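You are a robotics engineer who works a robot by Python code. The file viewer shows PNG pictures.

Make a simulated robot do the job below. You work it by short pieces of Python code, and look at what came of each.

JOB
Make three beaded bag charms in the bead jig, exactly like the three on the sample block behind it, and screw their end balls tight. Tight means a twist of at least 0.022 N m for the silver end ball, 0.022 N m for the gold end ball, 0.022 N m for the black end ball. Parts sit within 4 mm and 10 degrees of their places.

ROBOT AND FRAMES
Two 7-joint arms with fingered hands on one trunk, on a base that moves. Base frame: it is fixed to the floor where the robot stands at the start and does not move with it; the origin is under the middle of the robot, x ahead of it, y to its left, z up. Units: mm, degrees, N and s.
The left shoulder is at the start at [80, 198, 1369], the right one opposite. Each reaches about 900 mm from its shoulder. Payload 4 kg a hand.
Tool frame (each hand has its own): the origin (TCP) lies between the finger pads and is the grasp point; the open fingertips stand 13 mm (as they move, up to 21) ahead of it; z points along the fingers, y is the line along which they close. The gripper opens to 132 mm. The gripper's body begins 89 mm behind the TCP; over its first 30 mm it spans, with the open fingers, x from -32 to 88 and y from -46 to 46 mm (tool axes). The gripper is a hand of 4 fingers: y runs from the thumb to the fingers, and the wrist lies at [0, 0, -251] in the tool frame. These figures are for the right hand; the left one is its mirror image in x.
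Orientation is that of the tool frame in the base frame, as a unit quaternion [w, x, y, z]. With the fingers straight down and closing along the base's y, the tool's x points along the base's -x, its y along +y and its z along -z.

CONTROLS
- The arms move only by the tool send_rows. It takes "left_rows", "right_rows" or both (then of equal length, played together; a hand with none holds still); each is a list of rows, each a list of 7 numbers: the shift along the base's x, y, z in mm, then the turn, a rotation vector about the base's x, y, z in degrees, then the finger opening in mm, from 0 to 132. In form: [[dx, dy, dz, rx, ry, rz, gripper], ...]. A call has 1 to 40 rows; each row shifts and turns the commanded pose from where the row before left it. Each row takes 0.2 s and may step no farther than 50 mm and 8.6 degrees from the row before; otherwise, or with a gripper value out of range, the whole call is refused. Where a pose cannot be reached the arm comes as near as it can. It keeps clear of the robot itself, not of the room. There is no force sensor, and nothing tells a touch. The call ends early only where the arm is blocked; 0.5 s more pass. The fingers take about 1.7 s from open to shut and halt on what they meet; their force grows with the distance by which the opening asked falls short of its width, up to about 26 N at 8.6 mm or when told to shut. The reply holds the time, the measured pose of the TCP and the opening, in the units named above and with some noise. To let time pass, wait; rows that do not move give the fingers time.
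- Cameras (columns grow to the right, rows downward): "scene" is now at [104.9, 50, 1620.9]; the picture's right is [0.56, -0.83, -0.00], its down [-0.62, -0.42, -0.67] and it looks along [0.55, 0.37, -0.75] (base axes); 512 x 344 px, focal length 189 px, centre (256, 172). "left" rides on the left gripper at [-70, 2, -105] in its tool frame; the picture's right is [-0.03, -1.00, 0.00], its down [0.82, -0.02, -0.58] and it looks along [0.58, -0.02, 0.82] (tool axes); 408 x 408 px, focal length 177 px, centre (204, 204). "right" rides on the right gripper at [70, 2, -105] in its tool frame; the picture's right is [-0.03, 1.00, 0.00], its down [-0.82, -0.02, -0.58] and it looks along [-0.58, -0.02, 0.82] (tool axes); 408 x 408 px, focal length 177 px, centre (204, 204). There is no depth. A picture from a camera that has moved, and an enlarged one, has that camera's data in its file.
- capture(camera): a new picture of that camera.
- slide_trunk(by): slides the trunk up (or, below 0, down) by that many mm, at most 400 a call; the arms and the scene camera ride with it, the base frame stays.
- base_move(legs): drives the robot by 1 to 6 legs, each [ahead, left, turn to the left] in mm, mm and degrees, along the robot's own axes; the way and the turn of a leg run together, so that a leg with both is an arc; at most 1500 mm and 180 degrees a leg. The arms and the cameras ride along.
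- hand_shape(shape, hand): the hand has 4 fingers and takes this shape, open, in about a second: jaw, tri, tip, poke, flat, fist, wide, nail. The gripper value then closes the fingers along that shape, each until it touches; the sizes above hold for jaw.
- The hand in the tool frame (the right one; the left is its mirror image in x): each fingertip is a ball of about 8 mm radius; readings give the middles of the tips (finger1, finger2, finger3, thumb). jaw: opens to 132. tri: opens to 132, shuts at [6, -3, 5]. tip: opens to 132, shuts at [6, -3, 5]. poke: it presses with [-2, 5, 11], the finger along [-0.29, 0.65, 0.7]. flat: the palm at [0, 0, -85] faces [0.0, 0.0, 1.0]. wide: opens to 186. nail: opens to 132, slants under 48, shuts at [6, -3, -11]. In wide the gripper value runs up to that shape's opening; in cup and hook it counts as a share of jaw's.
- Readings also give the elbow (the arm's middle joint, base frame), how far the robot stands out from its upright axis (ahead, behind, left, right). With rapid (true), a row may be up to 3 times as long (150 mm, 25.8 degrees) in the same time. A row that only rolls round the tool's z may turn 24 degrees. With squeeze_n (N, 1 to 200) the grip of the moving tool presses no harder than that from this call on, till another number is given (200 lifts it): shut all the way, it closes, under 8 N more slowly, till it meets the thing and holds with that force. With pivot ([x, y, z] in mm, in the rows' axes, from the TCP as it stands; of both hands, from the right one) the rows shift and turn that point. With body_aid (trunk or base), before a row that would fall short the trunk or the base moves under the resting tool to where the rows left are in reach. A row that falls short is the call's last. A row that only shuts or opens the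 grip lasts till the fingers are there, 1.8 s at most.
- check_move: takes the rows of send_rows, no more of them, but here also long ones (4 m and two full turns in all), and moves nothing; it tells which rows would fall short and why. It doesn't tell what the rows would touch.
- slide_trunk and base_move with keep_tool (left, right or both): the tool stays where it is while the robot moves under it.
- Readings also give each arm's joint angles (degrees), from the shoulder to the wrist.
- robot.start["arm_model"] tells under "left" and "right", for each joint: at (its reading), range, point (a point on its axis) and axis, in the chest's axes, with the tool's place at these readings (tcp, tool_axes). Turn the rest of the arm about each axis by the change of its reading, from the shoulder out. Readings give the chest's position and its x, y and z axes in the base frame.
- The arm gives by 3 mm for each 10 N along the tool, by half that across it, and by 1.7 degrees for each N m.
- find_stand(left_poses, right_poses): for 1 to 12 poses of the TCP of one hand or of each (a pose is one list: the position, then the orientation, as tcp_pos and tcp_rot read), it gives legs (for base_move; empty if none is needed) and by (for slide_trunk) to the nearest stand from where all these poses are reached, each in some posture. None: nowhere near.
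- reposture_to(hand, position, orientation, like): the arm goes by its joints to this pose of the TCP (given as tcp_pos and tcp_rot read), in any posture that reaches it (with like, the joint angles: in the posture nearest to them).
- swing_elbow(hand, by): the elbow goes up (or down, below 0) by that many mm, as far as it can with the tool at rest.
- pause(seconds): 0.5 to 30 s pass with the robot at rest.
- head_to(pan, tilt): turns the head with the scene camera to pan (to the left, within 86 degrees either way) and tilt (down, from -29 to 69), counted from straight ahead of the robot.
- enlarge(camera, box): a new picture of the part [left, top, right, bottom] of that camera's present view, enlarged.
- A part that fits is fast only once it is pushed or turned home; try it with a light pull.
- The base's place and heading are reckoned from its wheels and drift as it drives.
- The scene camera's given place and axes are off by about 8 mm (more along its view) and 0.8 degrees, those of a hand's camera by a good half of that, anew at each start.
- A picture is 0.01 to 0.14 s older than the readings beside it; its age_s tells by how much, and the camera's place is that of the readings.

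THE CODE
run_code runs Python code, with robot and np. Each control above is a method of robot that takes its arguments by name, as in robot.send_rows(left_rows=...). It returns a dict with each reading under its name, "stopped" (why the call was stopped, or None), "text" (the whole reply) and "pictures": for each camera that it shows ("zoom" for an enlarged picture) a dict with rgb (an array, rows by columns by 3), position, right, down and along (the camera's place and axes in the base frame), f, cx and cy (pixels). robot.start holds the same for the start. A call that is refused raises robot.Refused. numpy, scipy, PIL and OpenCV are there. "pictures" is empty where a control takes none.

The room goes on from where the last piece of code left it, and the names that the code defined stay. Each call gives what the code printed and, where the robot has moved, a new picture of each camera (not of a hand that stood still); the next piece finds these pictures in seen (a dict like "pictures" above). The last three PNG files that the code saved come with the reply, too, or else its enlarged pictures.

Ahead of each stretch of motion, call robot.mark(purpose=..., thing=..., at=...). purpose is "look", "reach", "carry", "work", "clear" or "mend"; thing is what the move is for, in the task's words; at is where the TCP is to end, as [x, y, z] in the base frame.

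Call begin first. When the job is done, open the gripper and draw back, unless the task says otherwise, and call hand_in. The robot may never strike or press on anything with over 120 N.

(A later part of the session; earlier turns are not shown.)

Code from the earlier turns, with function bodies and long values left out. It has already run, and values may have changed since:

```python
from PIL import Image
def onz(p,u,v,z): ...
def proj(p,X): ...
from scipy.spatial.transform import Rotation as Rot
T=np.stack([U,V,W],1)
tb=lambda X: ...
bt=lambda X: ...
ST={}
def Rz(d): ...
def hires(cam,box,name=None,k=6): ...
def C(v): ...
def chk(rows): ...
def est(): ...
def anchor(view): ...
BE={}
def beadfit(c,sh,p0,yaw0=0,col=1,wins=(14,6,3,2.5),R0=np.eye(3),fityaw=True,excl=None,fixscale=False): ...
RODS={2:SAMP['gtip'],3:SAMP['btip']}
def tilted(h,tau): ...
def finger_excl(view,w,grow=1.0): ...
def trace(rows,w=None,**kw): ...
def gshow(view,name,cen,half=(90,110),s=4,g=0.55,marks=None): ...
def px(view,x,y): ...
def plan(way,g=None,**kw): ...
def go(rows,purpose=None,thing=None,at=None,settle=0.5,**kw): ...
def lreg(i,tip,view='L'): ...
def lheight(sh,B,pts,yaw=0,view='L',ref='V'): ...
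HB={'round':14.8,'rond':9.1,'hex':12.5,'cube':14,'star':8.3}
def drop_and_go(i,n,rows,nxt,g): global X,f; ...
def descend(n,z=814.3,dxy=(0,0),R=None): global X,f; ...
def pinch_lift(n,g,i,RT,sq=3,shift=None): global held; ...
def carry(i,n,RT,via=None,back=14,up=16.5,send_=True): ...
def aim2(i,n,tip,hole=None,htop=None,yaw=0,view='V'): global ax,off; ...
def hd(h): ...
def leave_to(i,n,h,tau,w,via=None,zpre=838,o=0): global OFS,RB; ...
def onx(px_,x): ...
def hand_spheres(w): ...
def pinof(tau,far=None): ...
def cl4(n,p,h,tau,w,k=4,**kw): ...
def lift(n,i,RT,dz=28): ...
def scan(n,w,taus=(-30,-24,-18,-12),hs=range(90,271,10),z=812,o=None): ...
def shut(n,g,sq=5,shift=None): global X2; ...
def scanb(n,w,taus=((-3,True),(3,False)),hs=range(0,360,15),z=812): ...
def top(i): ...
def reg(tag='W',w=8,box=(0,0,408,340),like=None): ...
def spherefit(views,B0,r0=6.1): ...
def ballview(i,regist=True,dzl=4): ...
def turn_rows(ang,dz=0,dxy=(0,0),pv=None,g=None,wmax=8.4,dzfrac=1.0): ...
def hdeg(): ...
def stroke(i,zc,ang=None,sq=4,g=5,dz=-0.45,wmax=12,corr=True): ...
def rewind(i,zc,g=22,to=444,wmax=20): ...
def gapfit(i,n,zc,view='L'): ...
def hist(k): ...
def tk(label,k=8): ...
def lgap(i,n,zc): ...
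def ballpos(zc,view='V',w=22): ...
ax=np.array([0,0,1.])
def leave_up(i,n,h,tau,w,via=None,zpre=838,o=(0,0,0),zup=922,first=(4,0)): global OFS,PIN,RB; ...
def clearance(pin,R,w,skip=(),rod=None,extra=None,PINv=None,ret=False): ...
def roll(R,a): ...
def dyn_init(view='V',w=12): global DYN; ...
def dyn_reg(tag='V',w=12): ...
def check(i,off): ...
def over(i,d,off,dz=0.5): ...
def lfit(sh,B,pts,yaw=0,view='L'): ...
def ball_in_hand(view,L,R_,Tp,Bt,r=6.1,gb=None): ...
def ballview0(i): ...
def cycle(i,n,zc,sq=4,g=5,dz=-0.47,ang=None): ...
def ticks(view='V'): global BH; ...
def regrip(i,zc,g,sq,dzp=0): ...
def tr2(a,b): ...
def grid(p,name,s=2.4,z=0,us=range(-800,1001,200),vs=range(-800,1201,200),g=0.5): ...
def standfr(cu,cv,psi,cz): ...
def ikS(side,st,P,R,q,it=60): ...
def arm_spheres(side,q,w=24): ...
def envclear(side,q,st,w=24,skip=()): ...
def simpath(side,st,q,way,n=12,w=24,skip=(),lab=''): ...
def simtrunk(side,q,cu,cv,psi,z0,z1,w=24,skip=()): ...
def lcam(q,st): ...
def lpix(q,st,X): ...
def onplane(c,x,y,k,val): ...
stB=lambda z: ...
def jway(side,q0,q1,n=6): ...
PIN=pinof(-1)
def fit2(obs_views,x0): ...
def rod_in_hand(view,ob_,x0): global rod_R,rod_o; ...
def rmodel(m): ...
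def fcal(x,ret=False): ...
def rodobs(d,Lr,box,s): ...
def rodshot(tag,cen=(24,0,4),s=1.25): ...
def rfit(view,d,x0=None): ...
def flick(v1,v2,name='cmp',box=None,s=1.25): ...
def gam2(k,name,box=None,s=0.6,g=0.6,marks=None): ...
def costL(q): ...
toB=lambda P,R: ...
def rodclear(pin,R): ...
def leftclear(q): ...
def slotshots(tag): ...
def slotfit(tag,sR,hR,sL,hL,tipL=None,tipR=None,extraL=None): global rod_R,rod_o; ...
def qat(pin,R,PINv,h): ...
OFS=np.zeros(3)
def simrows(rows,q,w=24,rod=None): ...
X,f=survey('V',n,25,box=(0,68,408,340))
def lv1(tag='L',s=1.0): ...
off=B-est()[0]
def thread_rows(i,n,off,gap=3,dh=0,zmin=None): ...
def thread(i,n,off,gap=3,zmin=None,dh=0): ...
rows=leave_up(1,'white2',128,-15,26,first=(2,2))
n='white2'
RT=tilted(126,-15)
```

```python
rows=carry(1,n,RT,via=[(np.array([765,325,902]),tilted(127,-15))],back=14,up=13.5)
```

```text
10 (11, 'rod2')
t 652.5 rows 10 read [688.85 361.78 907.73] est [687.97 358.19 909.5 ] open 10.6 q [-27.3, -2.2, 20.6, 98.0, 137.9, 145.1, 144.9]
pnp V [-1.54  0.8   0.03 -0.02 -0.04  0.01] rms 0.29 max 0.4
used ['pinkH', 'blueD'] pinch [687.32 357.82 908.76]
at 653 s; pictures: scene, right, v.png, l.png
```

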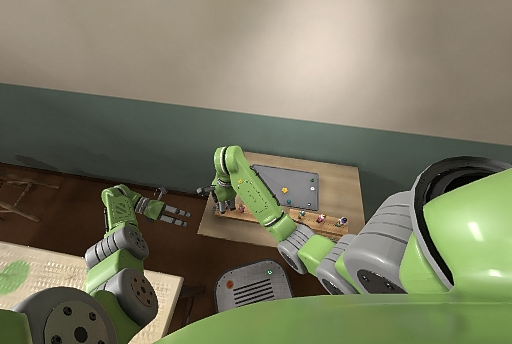

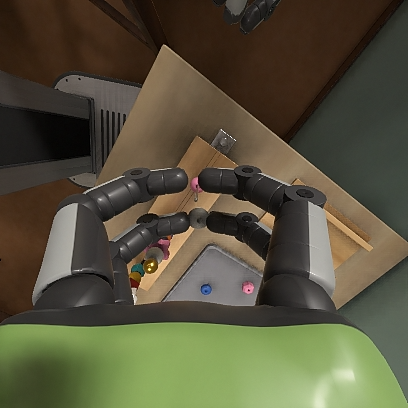

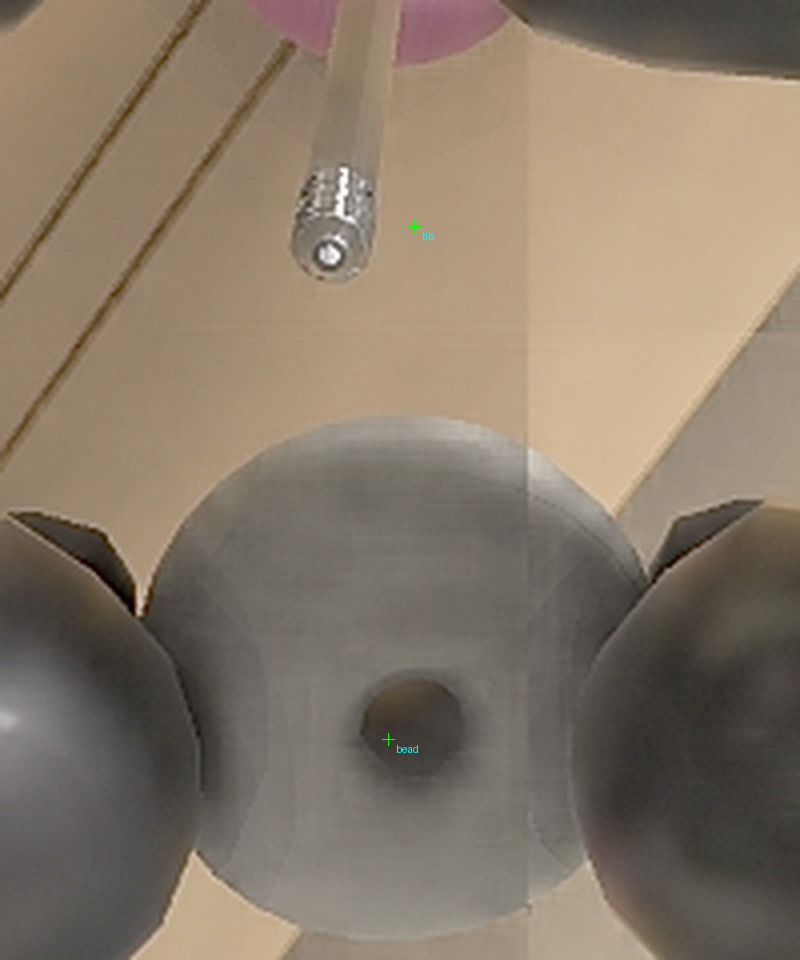

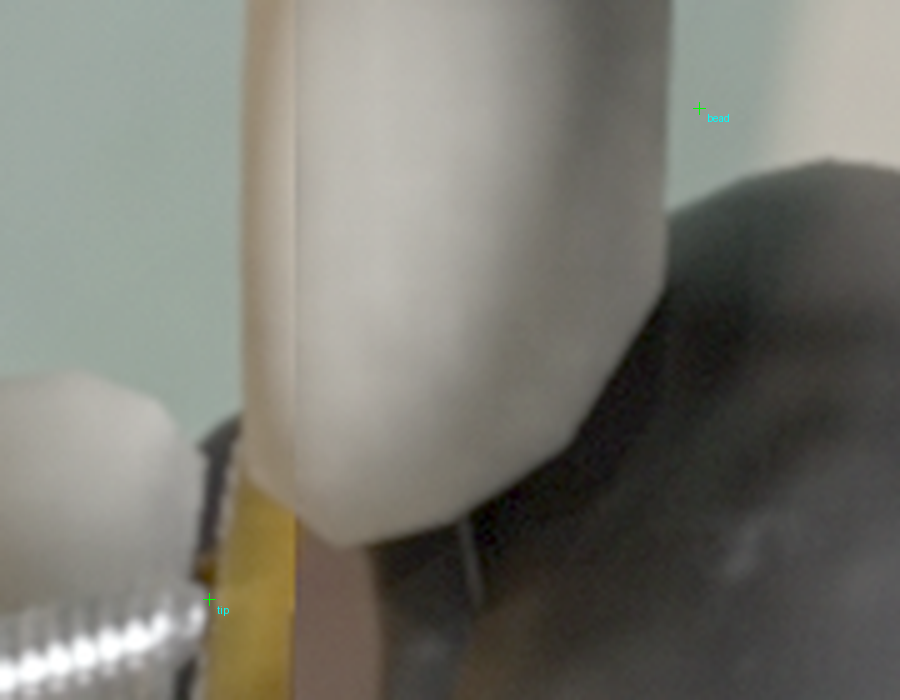

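```python
d=aim2(1,n,(329,255),(413,724),3.4)
lreg(1,(210,606));B=lheight('rond',est()[0]+off,[(243,400),(243,200),(247,20),(340,546),(460,520),(570,445),(664,280),(669,50)])
print('B',B,'above tip',B[2]-HB['rond']/2-RODS[1][2],'shift',RODS[1]-B)
```

```text
tip [678.02 367.04 896.  ] moved [-1.72 -2.48  0.  ]
bead [686.74 359.26 904.93] off [-0.59  1.45 -3.83] yaw 0.0 scale 0.990 inl 0.65 lean [5.67 6.87] shift [-8.27  8.32 -4.38]
left shift [ 0.27  1.12  0.88 -0.03 -0.01  0.02]
along ray [4.79] res [ 0.37  2.57  7.47  4.76  5.65  7.45  7.54 -4.22]
B [687.75 357.53 900.57] above tip 0.024118385442307044 shift [-9.73  9.51 -4.57]
at 653 s; pictures: fits.png
```

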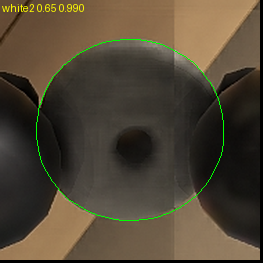

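```python
def over2(i,B,ax,frac=0.8,gap=3.0,sh='rond'):
    global off
    dyn_init();pe,Re=est();a=ax/np.linalg.norm(ax);rv=np.cross(a,[0,0,1])*frac;dR=Rot.from_rotvec(rv).as_matrix();R1=dR@Re;off=dR@(B-pe)
    zc=RODS[i][2]+HB[sh]/2+gap;a1=dR@a;tgt=np.r_[RODS[i][:2]+a1[:2]*HB[sh]/2,zc]
    way=[(tgt-off,R1)]
    if B[2]<zc-1.5: way=[(np.r_[B[:2]*0.85+tgt[:2]*0.15,zc]-off,R1)]+way
    rows=plan(way,n=4 if len(way)>1 else 3,blend=0);print(min(trace(rows,w=12,rod=i)));go(rows);check(i,off)
over2(1,B,ax,frac=0.8)
print(min(trace(thread_rows(1,n,off,3),w=24,rod=1)),chk(thread_rows(1,n,off,3)))
```

```text
landmarks ['pinkH', 'blueD', 'pinkR', 'whiteR', 'gold']
(23, 'rod2')
t 654.1 rows 4 read [677.49 368.27 912.08] est [677.04 366.67 911.66] open 10.6 q [-29.7, -5.3, 17.8, 105.7, 144.8, 134.3, 153.4]
dyn ['d_pinkH', 'd_blueD', 'd_pinkR', 'd_whiteR', 'd_gold'] [-1.16  0.84 -0.84  0.06 -0.14 -0.03] rms 0.63
bead - tip [-0.96 -1.12  8.4 ]
(19, 'rod2') True
at 654 s; pictures: scene, right, v.png, l.png
```

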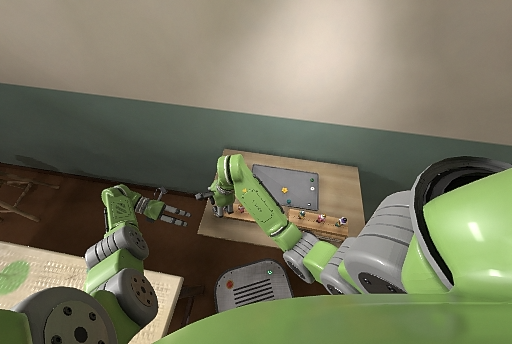

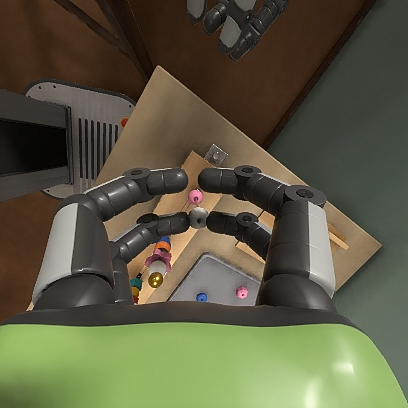

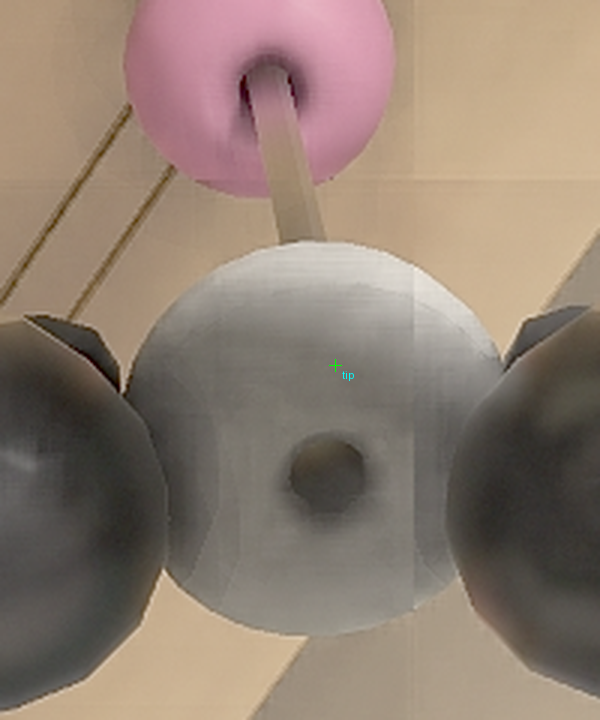

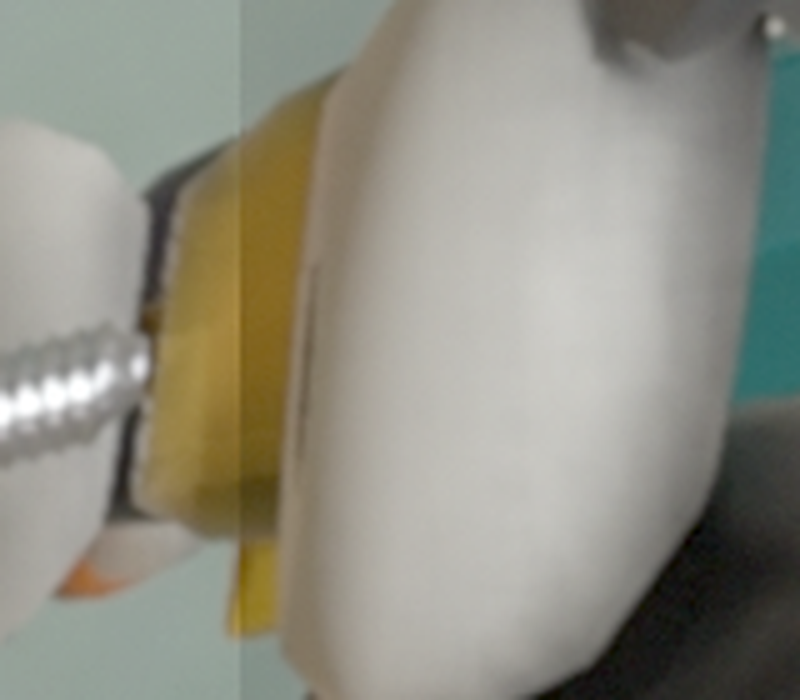

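```python
thread(1,n,off,gap=3)
for tau in(-13,-18,-22):
    out=[]
    for hg in(131.1,167.1,203.1,239.1,275.1):
        for arm in(hg-90,hg+90):
            if abs(((arm-BE['ystar']['yaw']+36)%72)-36)<1:
                p_=np.r_[BE['ystar']['p'][:2],812]+2.2*hd(arm);out.append((hg,round(arm%360),cl4('ystar',p_,hg,tau,30,k=1,skip=('ystar',))))
    print(tau,out)
for h in(132,137,245,281): print(h,cl4('ystar',np.array([679.3,369,870]),h,-13,30,k=1,rod=1),qat([679.3,369,870],tilted(h,-13),PIN,h))
```

```text
t 656.4 rows 7 read [678.04 368.81 866.08] est [676.95 366.56 866.46] open 10.6 q [-29.6, -4.6, 12.1, 102.6, 152.5, 121.5, 159.5]
-13 [(131.1, 41, [(6.6, 'teal2')]), (167.1, 257, [(-0.5, 'teal2')]), (203.1, 113, [(12.4, 'teal2')]), (239.1, 329, [(1.3, 'teal2')]), (275.1, 185, [(7.0, 'teal2')])]
-18 [(131.1, 41, [(7.2, 'teal2')]), (167.1, 257, [(2.3, 'teal2')]), (203.1, 113, [(14.1, 'teal2')]), (239.1, 329, [(4.0, 'teal2')]), (275.1, 185, [(7.5, 'teal2')])]
-22 [(131.1, 41, [(7.6, 'teal2')]), (167.1, 257, [(4.4, 'teal2')]), (203.1, 113, [(15.7, 'teal2')]), (239.1, 329, [(6.3, 'teal2')]), (275.1, 185, [(7.9, 'teal2')])]
132 [(20.3, 'rod2')] (array([-30.52,  -6.98,  30.06,  84.67, 145.03, 131.47, 149.35]), np.float64(8.627400027132393e-12))
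137 [(16.2, 'rod2')] (array([-30.43,  -7.29,  31.82,  82.72, 144.59, 132.53, 143.63]), np.float64(6.7618667046774085e-12))
245 [(4.5, 'rod2')] (array([-36.09,  -9.67,  57.  ,  50.24, 122.64, 143.29,  29.62]), np.float64(2.5042771500519483e-12))
281 [(10.3, 'rod2')] (array([-38.96, -10.45,  54.43,  55.1 , 117.14, 140.88,  -3.5 ]), np.float64(2.343487942853415e-12))
at 656 s; pictures: scene, right, v.png, l.png
```

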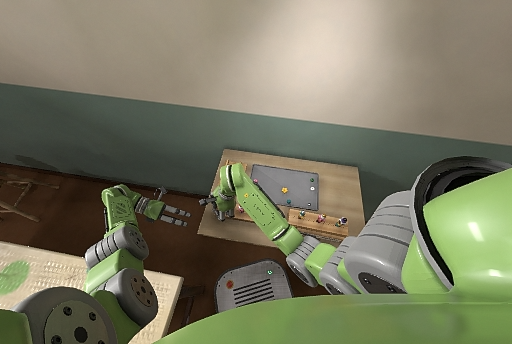

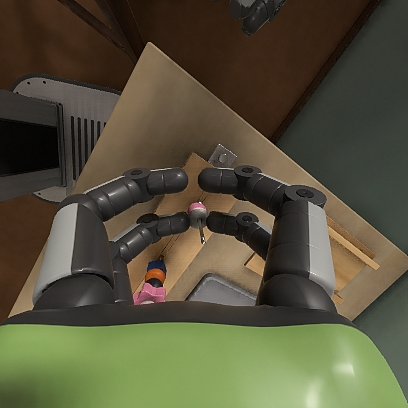

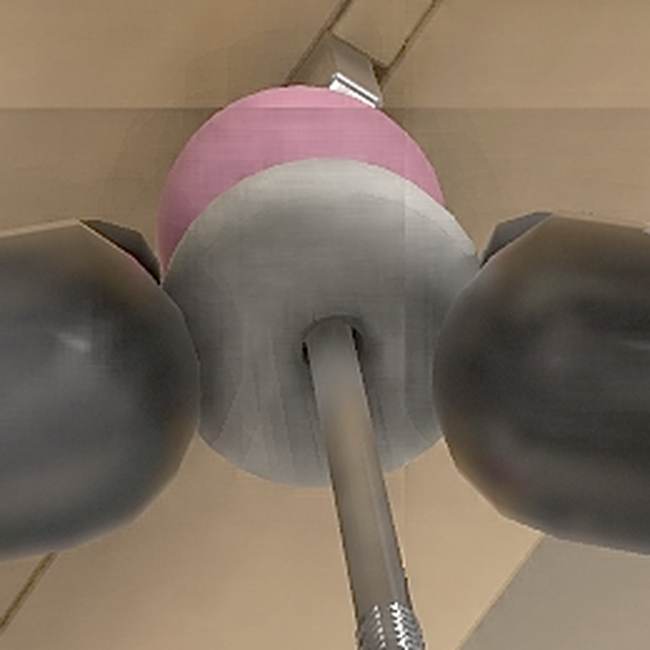

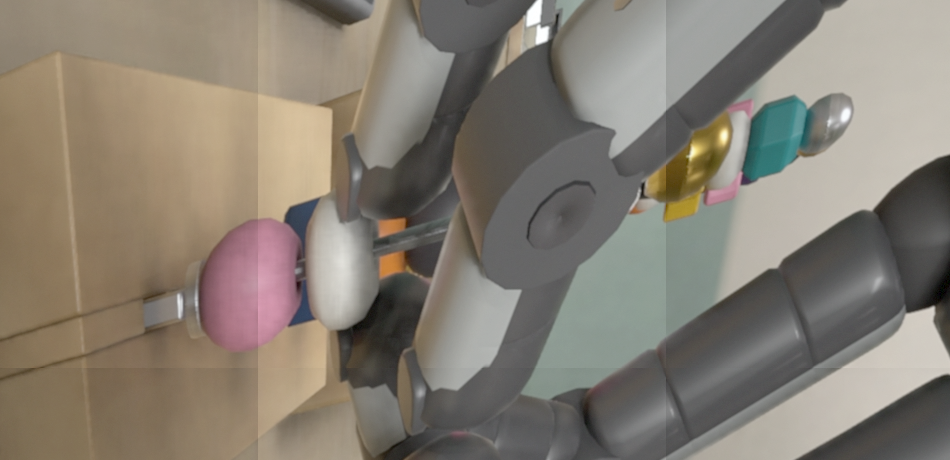

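```python
rows=leave_up(1,'ystar',131.1,-15,30,o=2.2*hd(41.1),first=(1,1),via=[(np.array([770,330,920]),tilted(129,-15)),(np.array([815,165,872]),tilted(131,-15))])
for x in rows[:3]: x[6]=24
drop_and_go(1,'white2',rows,'ystar',24);n='ystar'
```

```text
13 (15, 'rod2') True
released 657.4 23.2
t 661.1 rows 13 read [823.56 136.02 836.58] est [820.57 133.13 838.  ] open 29.2 q [13.8, -5.9, 21.5, 87.9, 138.5, 142.2, 99.2]
pnp V [-2.05  1.93  0.12 -0.04 -0.01 -0.06] rms 0.62 max 1.0
used ['ystar', 'pinkH', 'blueD'] | pinch [822.33 134.13 837.22] | bead [818.89 131.83 808.15] map diff [-0.02  0.15  0.  ] yaw 41.3 scale 1.006 inl 0.67
at 661 s; pictures: scene, right, fits.png, l.png
```

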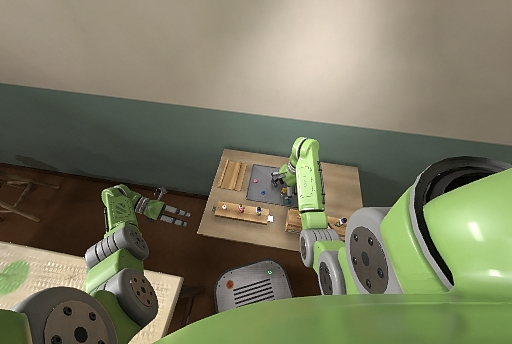

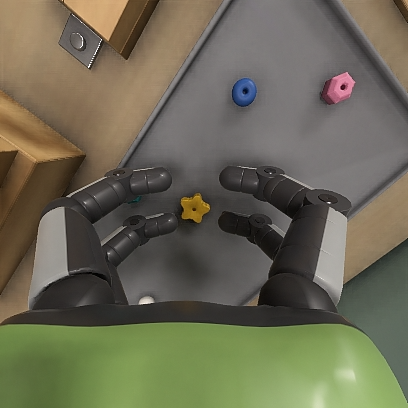

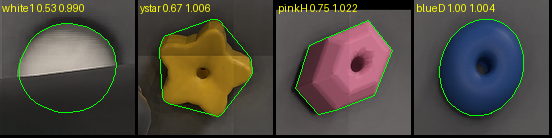

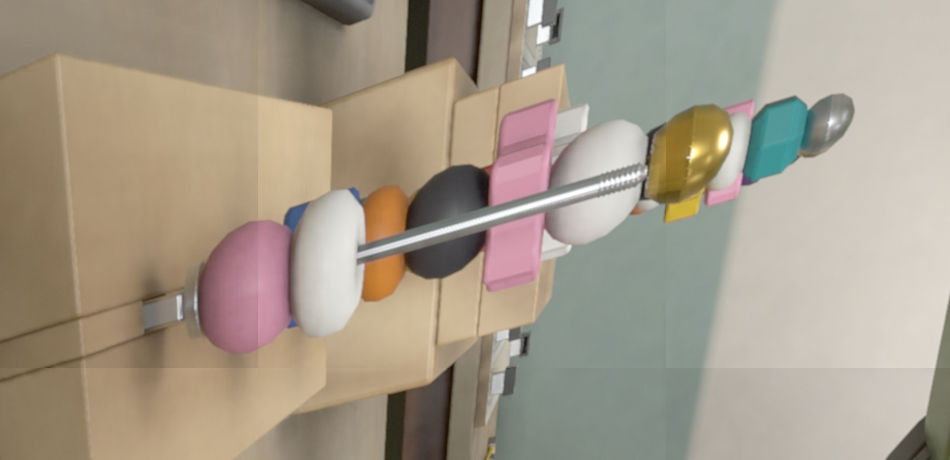

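```python
descend(n,z=812.2,dxy=OFS[:2]);print(ST['right_fingertips'],est()[1].T@(X+OFS-est()[0]))
```

```text
t 662.4 rows 3 read [821.25 134.91 812.31] est [820.55 133.28 812.2 ] open 29.9 q [13.9, -4.7, 17.8, 86.5, 142.8, 135.6, 102.4]
pnp V [-2.84  0.77 -0.85 -0.01 -0.02 -0.  ] rms 0.14 max 0.2
used ['ystar', 'blueD'] | pinch [820.59 132.51 813.15] | bead [818.93 131.75 808.15] map diff [0.02 0.07 0.  ] yaw 41.1 scale 0.993 inl 0.70
bead - pinch [-1.66 -0.76 -5.  ]
[[18.6, 23.0, -10.1], [-17.8, 22.5, -11.2], [-17.2, -23.5, -10.9], [17.9, -23.6, -10.6]] [-0.79  0.45  4.96]
at 662 s; pictures: scene, right, v.png
```

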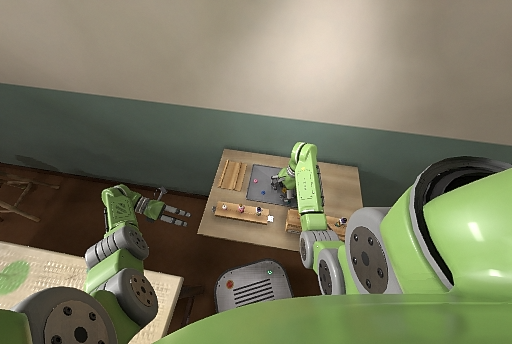

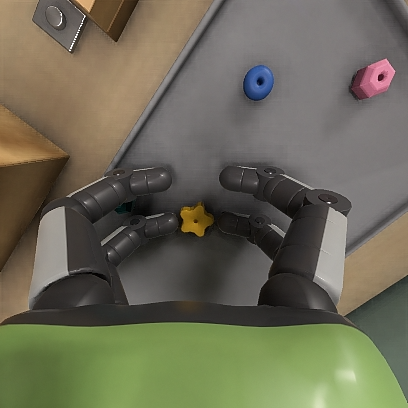

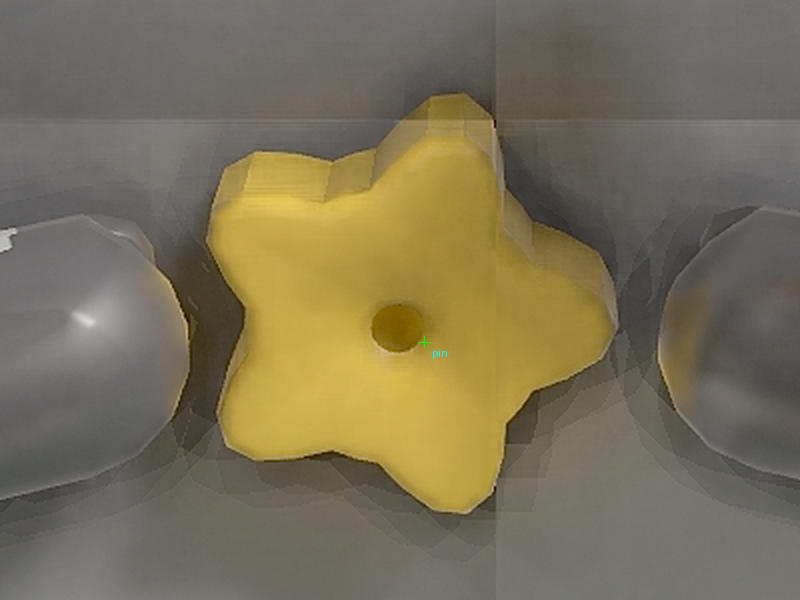

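```python
shut(n,15,5,shift=(0,0.5,-0.7));Image.open('g.png').save('g0.png')
RT=tilted(137,-15);lift(n,1,RT)
```

```text
664.2 17.9 [[17.5, 10.3, -12.8], [-18.6, 17.3, -11.4], [-18.4, -18.2, -10.9], [18.2, -16.4, -12.2]]
664.8 17.8 [[18.1, 9.4, -12.9], [-18.6, 17.3, -11.4], [-18.4, -18.2, -10.9], [18.2, -16.4, -12.2]]
t 666.6 rows 4 read [820.79 134.86 838.86] est [820.59 133.01 840.45] open 17.1 q [13.9, -6.6, 22.1, 88.2, 137.3, 143.6, 97.6]
[[18.1, 9.4, -12.9], [-18.6, 17.3, -11.4], [-18.4, -18.2, -10.9], [18.3, -14.8, -12.2]]
at 667 s; pictures: scene, right, g0.png, g.png
```

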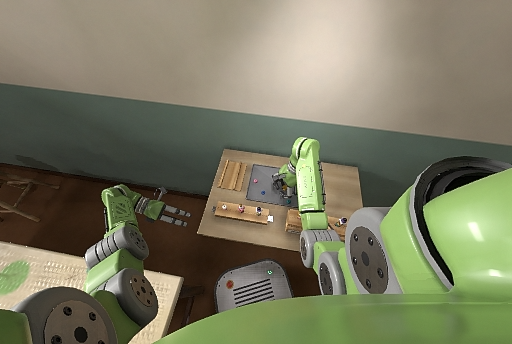

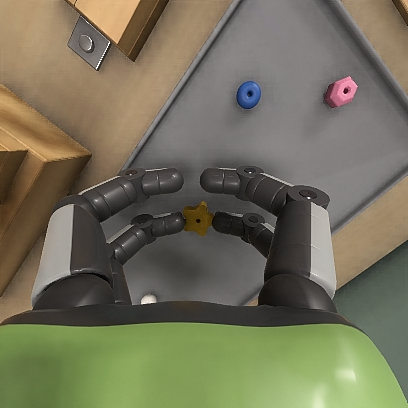

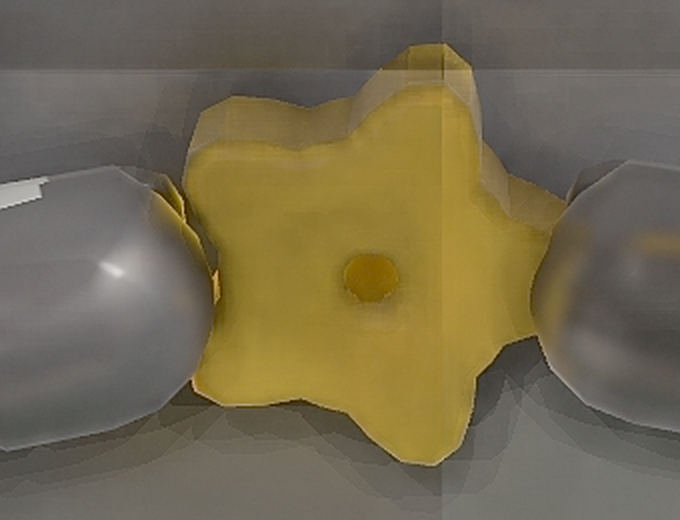

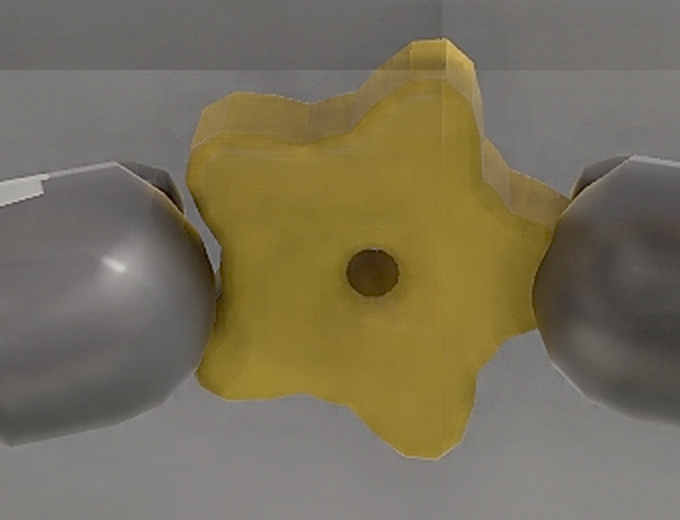

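```python
rows=carry(1,n,RT,via=[(np.array([800,220,885]),tilted(133,-15)),(np.array([760,330,908]),tilted(136,-15))],back=19,up=15.5)
```

```text
11 (9, 'rod2')
t 669.7 rows 11 read [691.92 357.09 908.9 ] est [691.91 354.08 911.5 ] open 17.0 q [-26.6, -1.8, 22.3, 95.5, 133.6, 151.0, 129.1]
pnp V [-2.83  0.78  0.16 -0.02 -0.05  0.01] rms 0.50 max 0.7
used ['pinkH', 'blueD'] pinch [689.66 354.25 910.28]
at 670 s; pictures: scene, right, v.png, l.png
```

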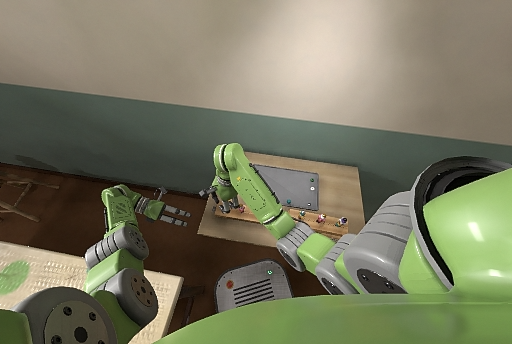

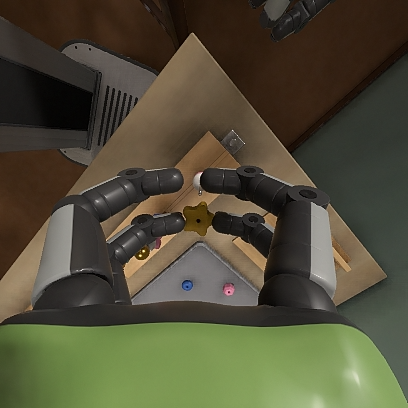

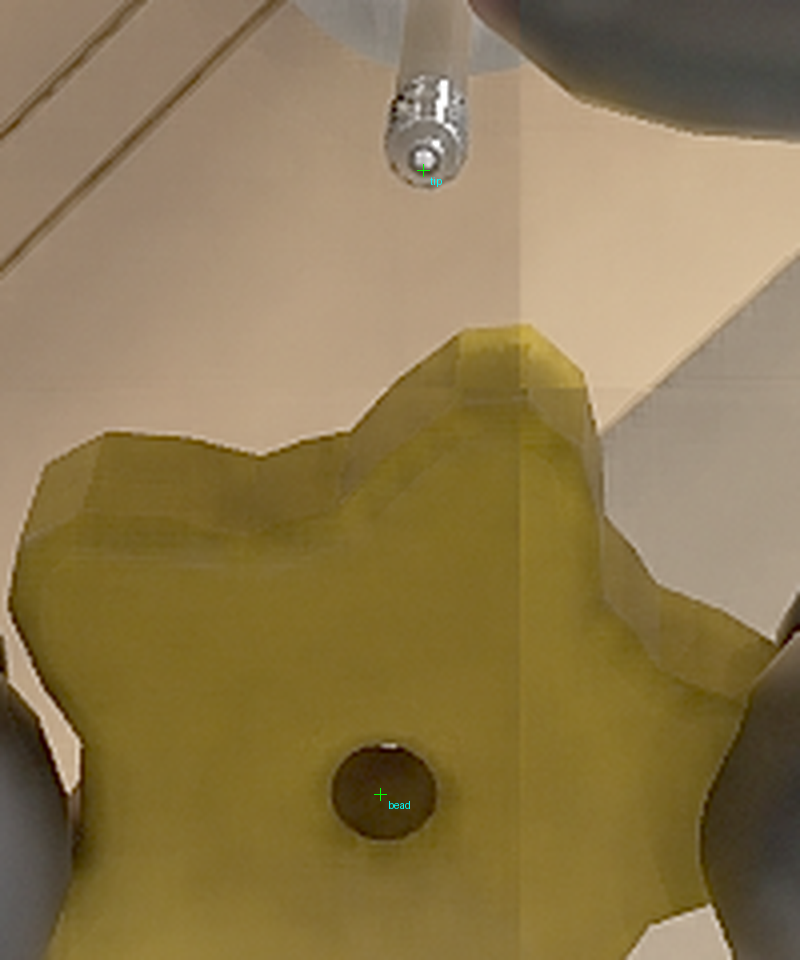

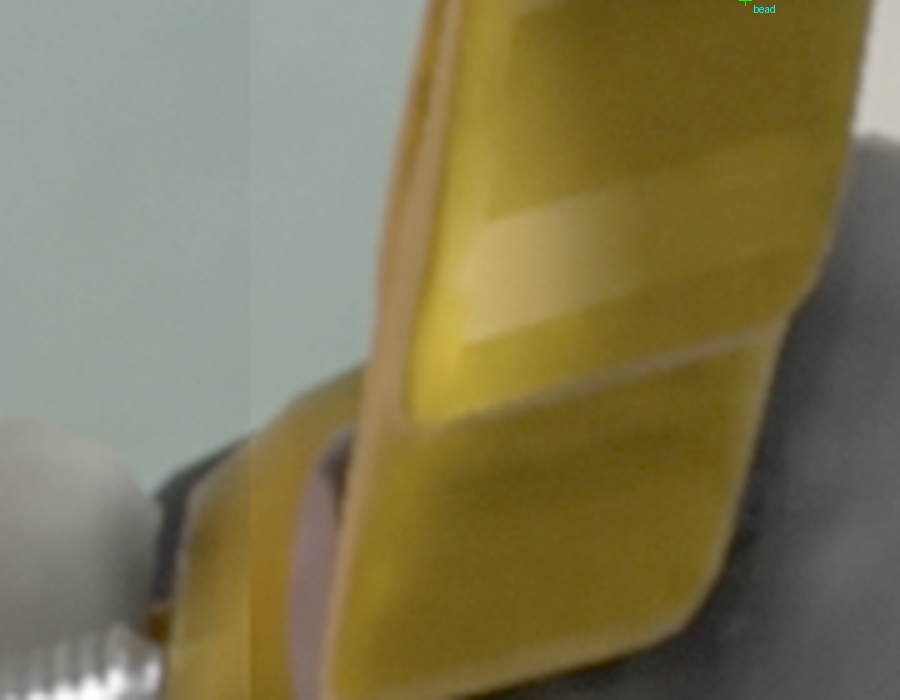

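```python
d=aim2(1,n,(424,159),(384,792),4.15,yaw=47)
gshow('L','l',(470,150),half=(110,150),s=3.3,marks={'tip':proj(C('L'),bt(RODS[1]))})
```

```text
tip [677.74 367.35 896.  ] moved [-0.28  0.31  0.  ]
bead [688.98 355.1  905.98] off [-0.68  0.85 -4.3 ] yaw 45.6 scale 0.992 inl 0.62 lean [-2.13  3.69] shift [-11.39  12.52  -5.83]
at 670 s; pictures: fits.png, l.png
```

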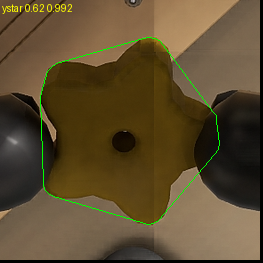

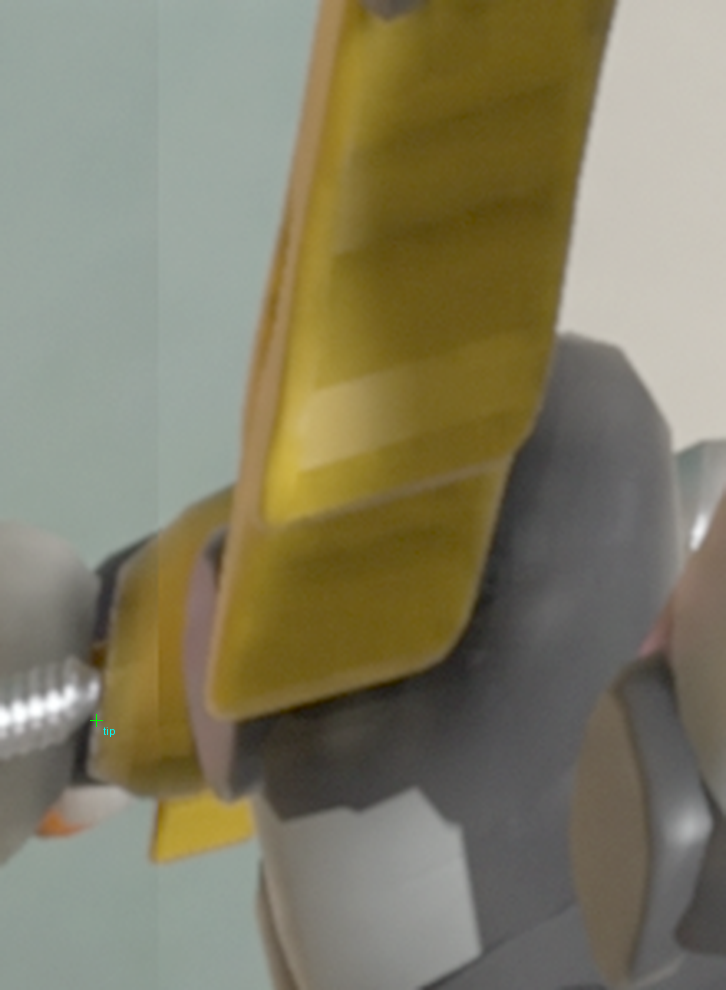

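```python
lreg(1,(101,688));B=lheight('star',est()[0]+off,[(318,10),(245,400),(207,700),(612,20),(560,300),(330,690)],yaw=45.6)
print('B',B,'above tip',B[2]-HB['star']/2-RODS[1][2],'shift',RODS[1]-B)
print('bottom hole in left view',onplane(C('L'),*px('L',272,300),1,B[1]))
Ht=tb(onz(C('V'),*px('V',384,792),B[2]+4.15));print('top hole',Ht,'lean',np.degrees((Ht-B)[:2]/4.15))
```

```text
left shift [ 0.23  0.74  0.54 -0.02 -0.    0.01]
along ray [1.16] res [3.78 4.25 3.89 4.58 4.92 2.64]
B [689.3  354.72 904.93] above tip 4.781084211599477 shift [-11.56  12.62  -8.93]
bottom hole in left view [689.02 354.72 900.32]
top hole [689.15 354.98 909.08] lean [-2.    3.55]
at 670 s; pictures: none, as the robot has not moved
```

```python
def over3(i,B,ax,dyaw=0,gap=2.5,sh='star'):
    global off
    dyn_init();pe,Re=est();a=ax/np.linalg.norm(ax);dR=Rz(dyaw)@Rot.from_rotvec(np.cross(a,[0,0,1])).as_matrix();R1=dR@Re;off=dR@(B-pe)
    tgt=np.r_[RODS[i][:2],RODS[i][2]+HB[sh]/2+gap];rows=plan([(tgt-off,R1)],n=3);print(min(trace(rows,w=18,rod=i)));go(rows);check(i,off)
over3(1,B+[-0.05,0.05,0],np.array([np.radians(-0.7),np.radians(1.7),1]),dyaw=1.4)
```

```text
landmarks ['pinkH', 'blueD', 'white2']
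(15, 'rod2')
t 671.2 rows 3 read [679.87 368.97 907.27] est [678.23 366.68 907.97] open 17.0 q [-28.0, -0.8, 20.2, 96.5, 138.0, 148.0, 131.9]
dyn ['d_pinkH', 'd_white2'] [-0.   -0.24 -0.49 -0.01  0.08 -0.13] rms 0.47
bead - tip [-0.11  0.39  7.04]
at 671 s; pictures: scene, right, v.png, l.png
```

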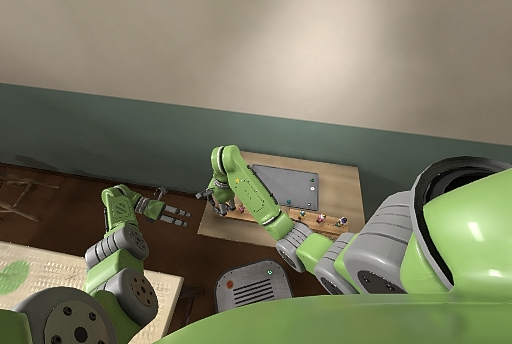

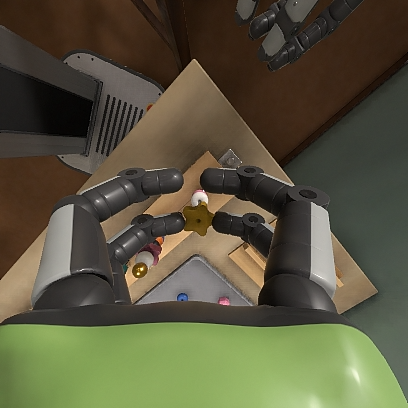

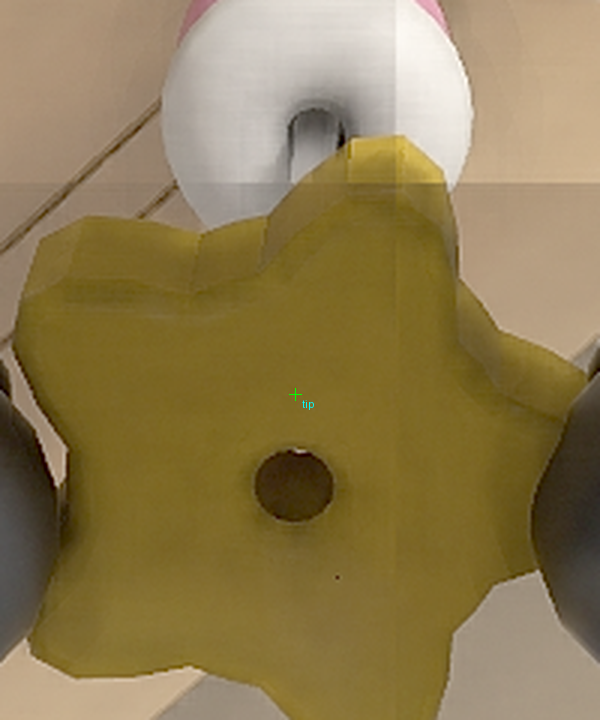

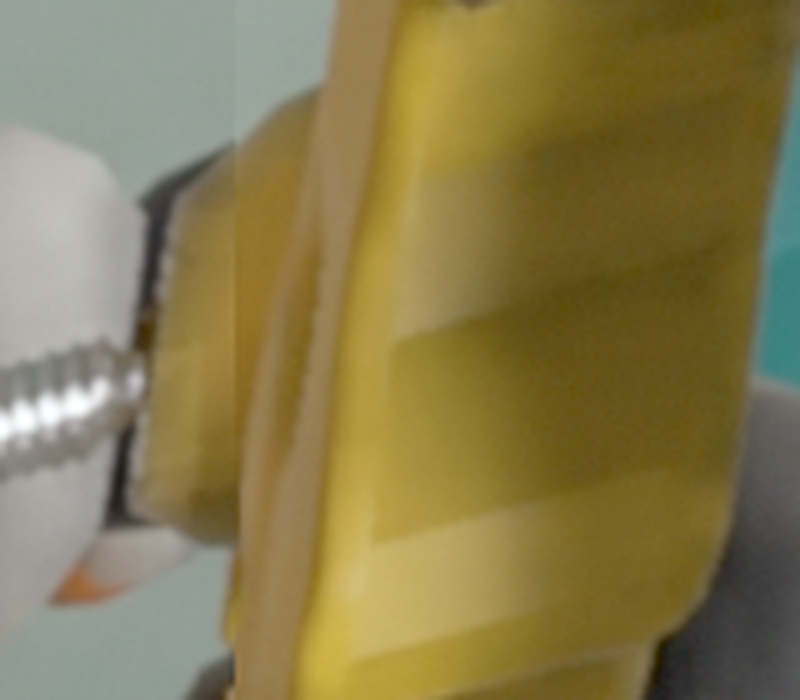

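```python
pe,Re=est();d=RODS[1]-(pe+off)
r=go([[*map(float,T@np.array(d_)),0,0,0,15] for d_ in([d[0],d[1],-2],[0,0,-3],[0,0,-3.5],[0,0,-3.5])]);print(r['right_fingertips']);check(1,off)
```

```text
t 672.9 rows 4 read [679.93 370.14 896.57] est [678.23 366.68 896.37] open 17.0 q [-28.0, -0.2, 17.9, 96.2, 141.0, 143.9, 134.5]
[[18.1, 9.4, -12.9], [-18.6, 17.3, -11.4], [-18.4, -18.2, -10.9], [18.3, -14.8, -12.2]]
dyn ['d_white2'] [ 0.38 -0.33  0.01  0.01  0.02  0.  ] rms 0.06
bead - tip [ 0.03  0.53 -5.08]
at 673 s; pictures: scene, right, v.png, l.png
```

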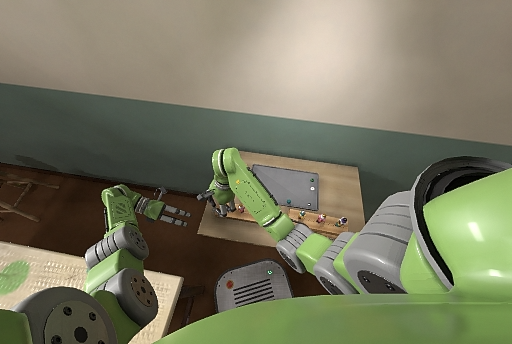

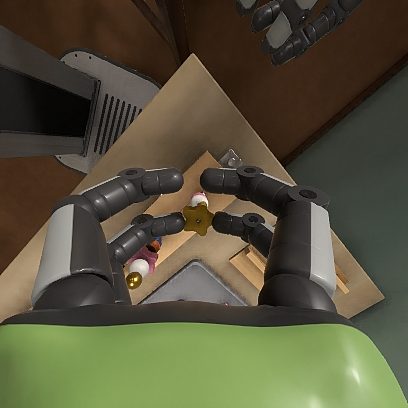

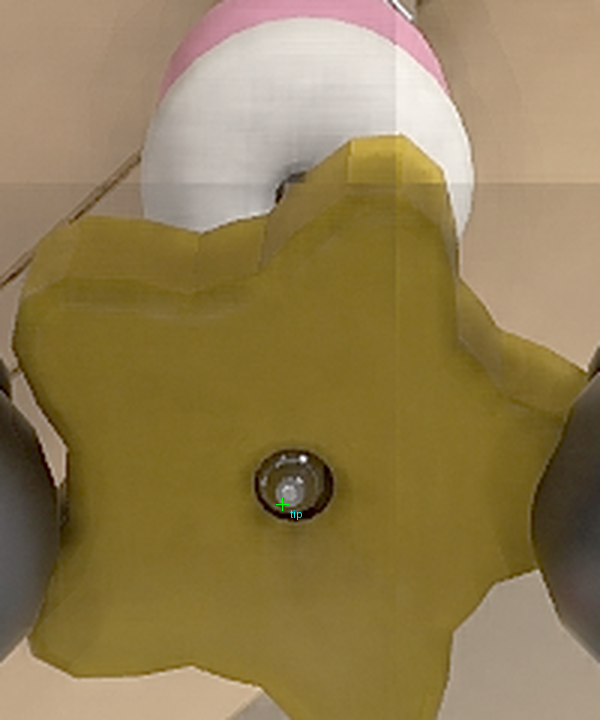

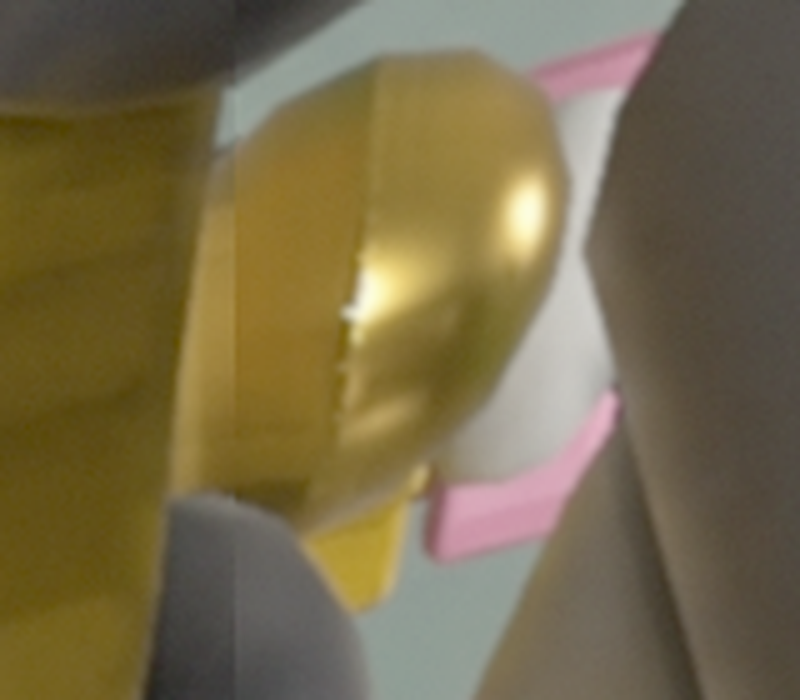

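```python
pe,Re=est();dz=top(1)+HB['star']/2+1.5-(pe+off)[2];print(dz)
r=go(plan([(pe+[0,-0.2,dz],Re)],vmax=9,blend=0));print(r['right_fingertips'])
hires('right',[136,136,272,272],'V7');anchor('V7');c=C('V7');gshow('V7','v',proj(c,bt(est()[0]+off)),half=(170,150),s=2.2);lv1()
f=beadfit(c,'star',est()[0]+off,47,BE[n]['col'],wins=(9,5,3,2),excl=finger_excl('V7',18,1.03));print(f['yaw'],f['inl'],f['scale'])
for tau in(-14,-18):
    for h in(122,126,130,135,235,240): print(tau,h,cl4('white1',np.r_[BE['white1']['p'][:2],812],h,tau,25,k=3,skip=('white1','ystar')))
```

```text
-25.367278954279072
t 674.9 rows 5 read [680.7  369.93 870.67] est [678.26 367.01 870.87] open 17.0 q [-28.0, 0.5, 14.2, 95.2, 146.2, 136.3, 138.8]
[[18.1, 9.4, -12.9], [-18.6, 17.3, -11.4], [-18.4, -18.2, -10.9], [18.3, -14.8, -12.2]]
47.18826447755712 0.5 0.9967571473110076
-14 122 [(1.7, 'green'), (3.8, 'rim'), (20.0, 'silver')]
-14 126 [(2.8, 'rim'), (3.8, 'green'), (20.5, 'silver')]
-14 130 [(1.9, 'rim'), (6.1, 'green'), (21.5, 'silver')]
-14 135 [(1.0, 'rim'), (8.9, 'green'), (23.3, 'silver')]
-14 235 [(4.4, 'rim'), (9.8, 'green'), (22.8, 'silver')]
-14 240 [(5.9, 'rim'), (6.9, 'green'), (25.2, 'silver')]
-18 122 [(1.0, 'green'), (3.5, 'rim'), (22.1, 'silver')]
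-18 126 [(2.5, 'rim'), (3.3, 'green'), (22.8, 'silver')]
-18 130 [(1.7, 'rim'), (5.5, 'green'), (23.9, 'silver')]
-18 135 [(0.8, 'rim'), (8.3, 'green'), (25.4, 'silver')]
-18 235 [(4.6, 'rim'), (9.2, 'green'), (24.2, 'silver')]
-18 240 [(6.3, 'rim'), (6.4, 'green'), (26.3, 'silver')]
at 675 s; pictures: scene, right, v.png, l.png
```

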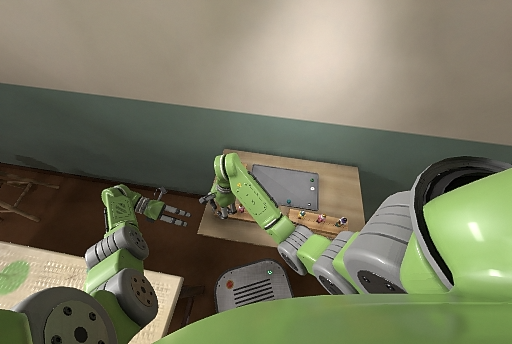

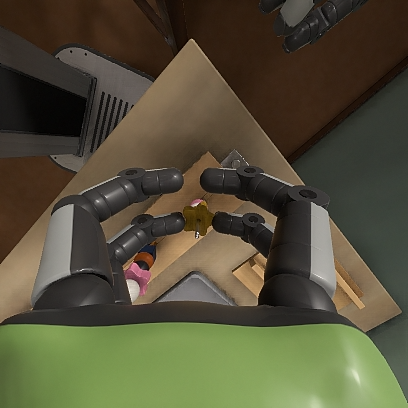

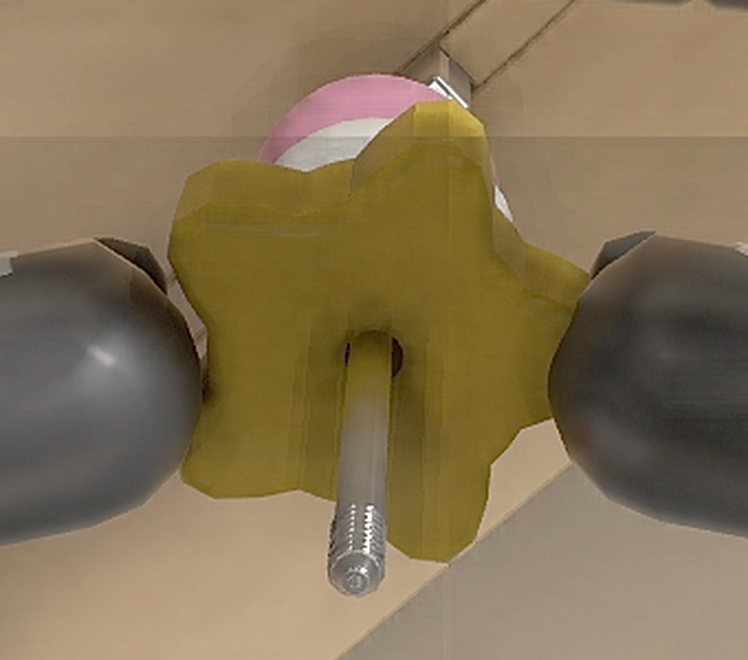

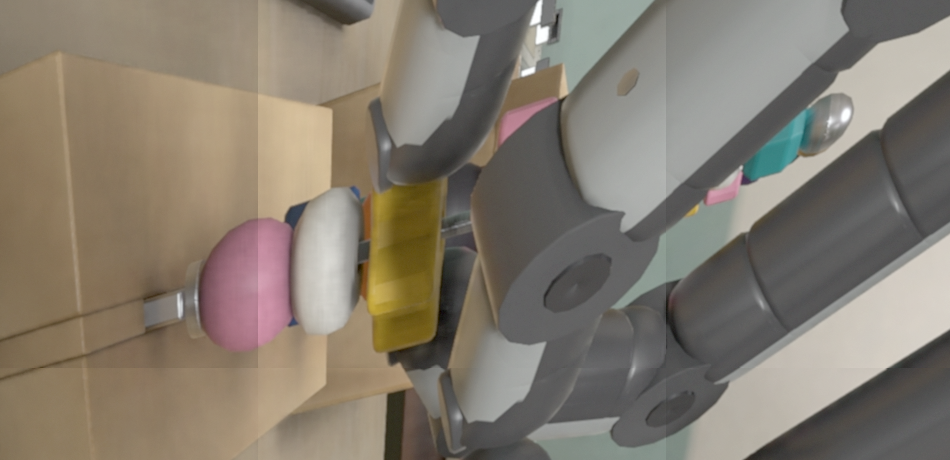

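```python
rows=leave_up(1,'white1',126,-14,25,first=(1,1),via=[(np.array([770,325,920]),tilted(133,-15)),(np.array([846,45,872]),tilted(127,-14))])
for x in rows[:3]: x[6]=33
drop_and_go(1,'ystar',rows,'white1',33);n='white1'
```

```text
16 (13, 'rod2') True
released 675.9 32.2
t 680.7 rows 16 read [850.72   9.87 837.19] est [849.99   7.54 838.  ] open 24.5 q [33.1, -4.3, 25.4, 80.4, 134.0, 143.9, 82.1]
pnp V [-1.61  1.03  0.29 -0.03 -0.03  0.09] rms 1.18 max 1.5
used ['silver', 'white1'] | pinch [851.01   7.46 837.39] | bead [850.15   7.66 808.55] map diff [0.16 0.12 0.  ] yaw 360.0 scale 1.025 inl 1.00
at 681 s; pictures: scene, right, fits.png, l.png
```

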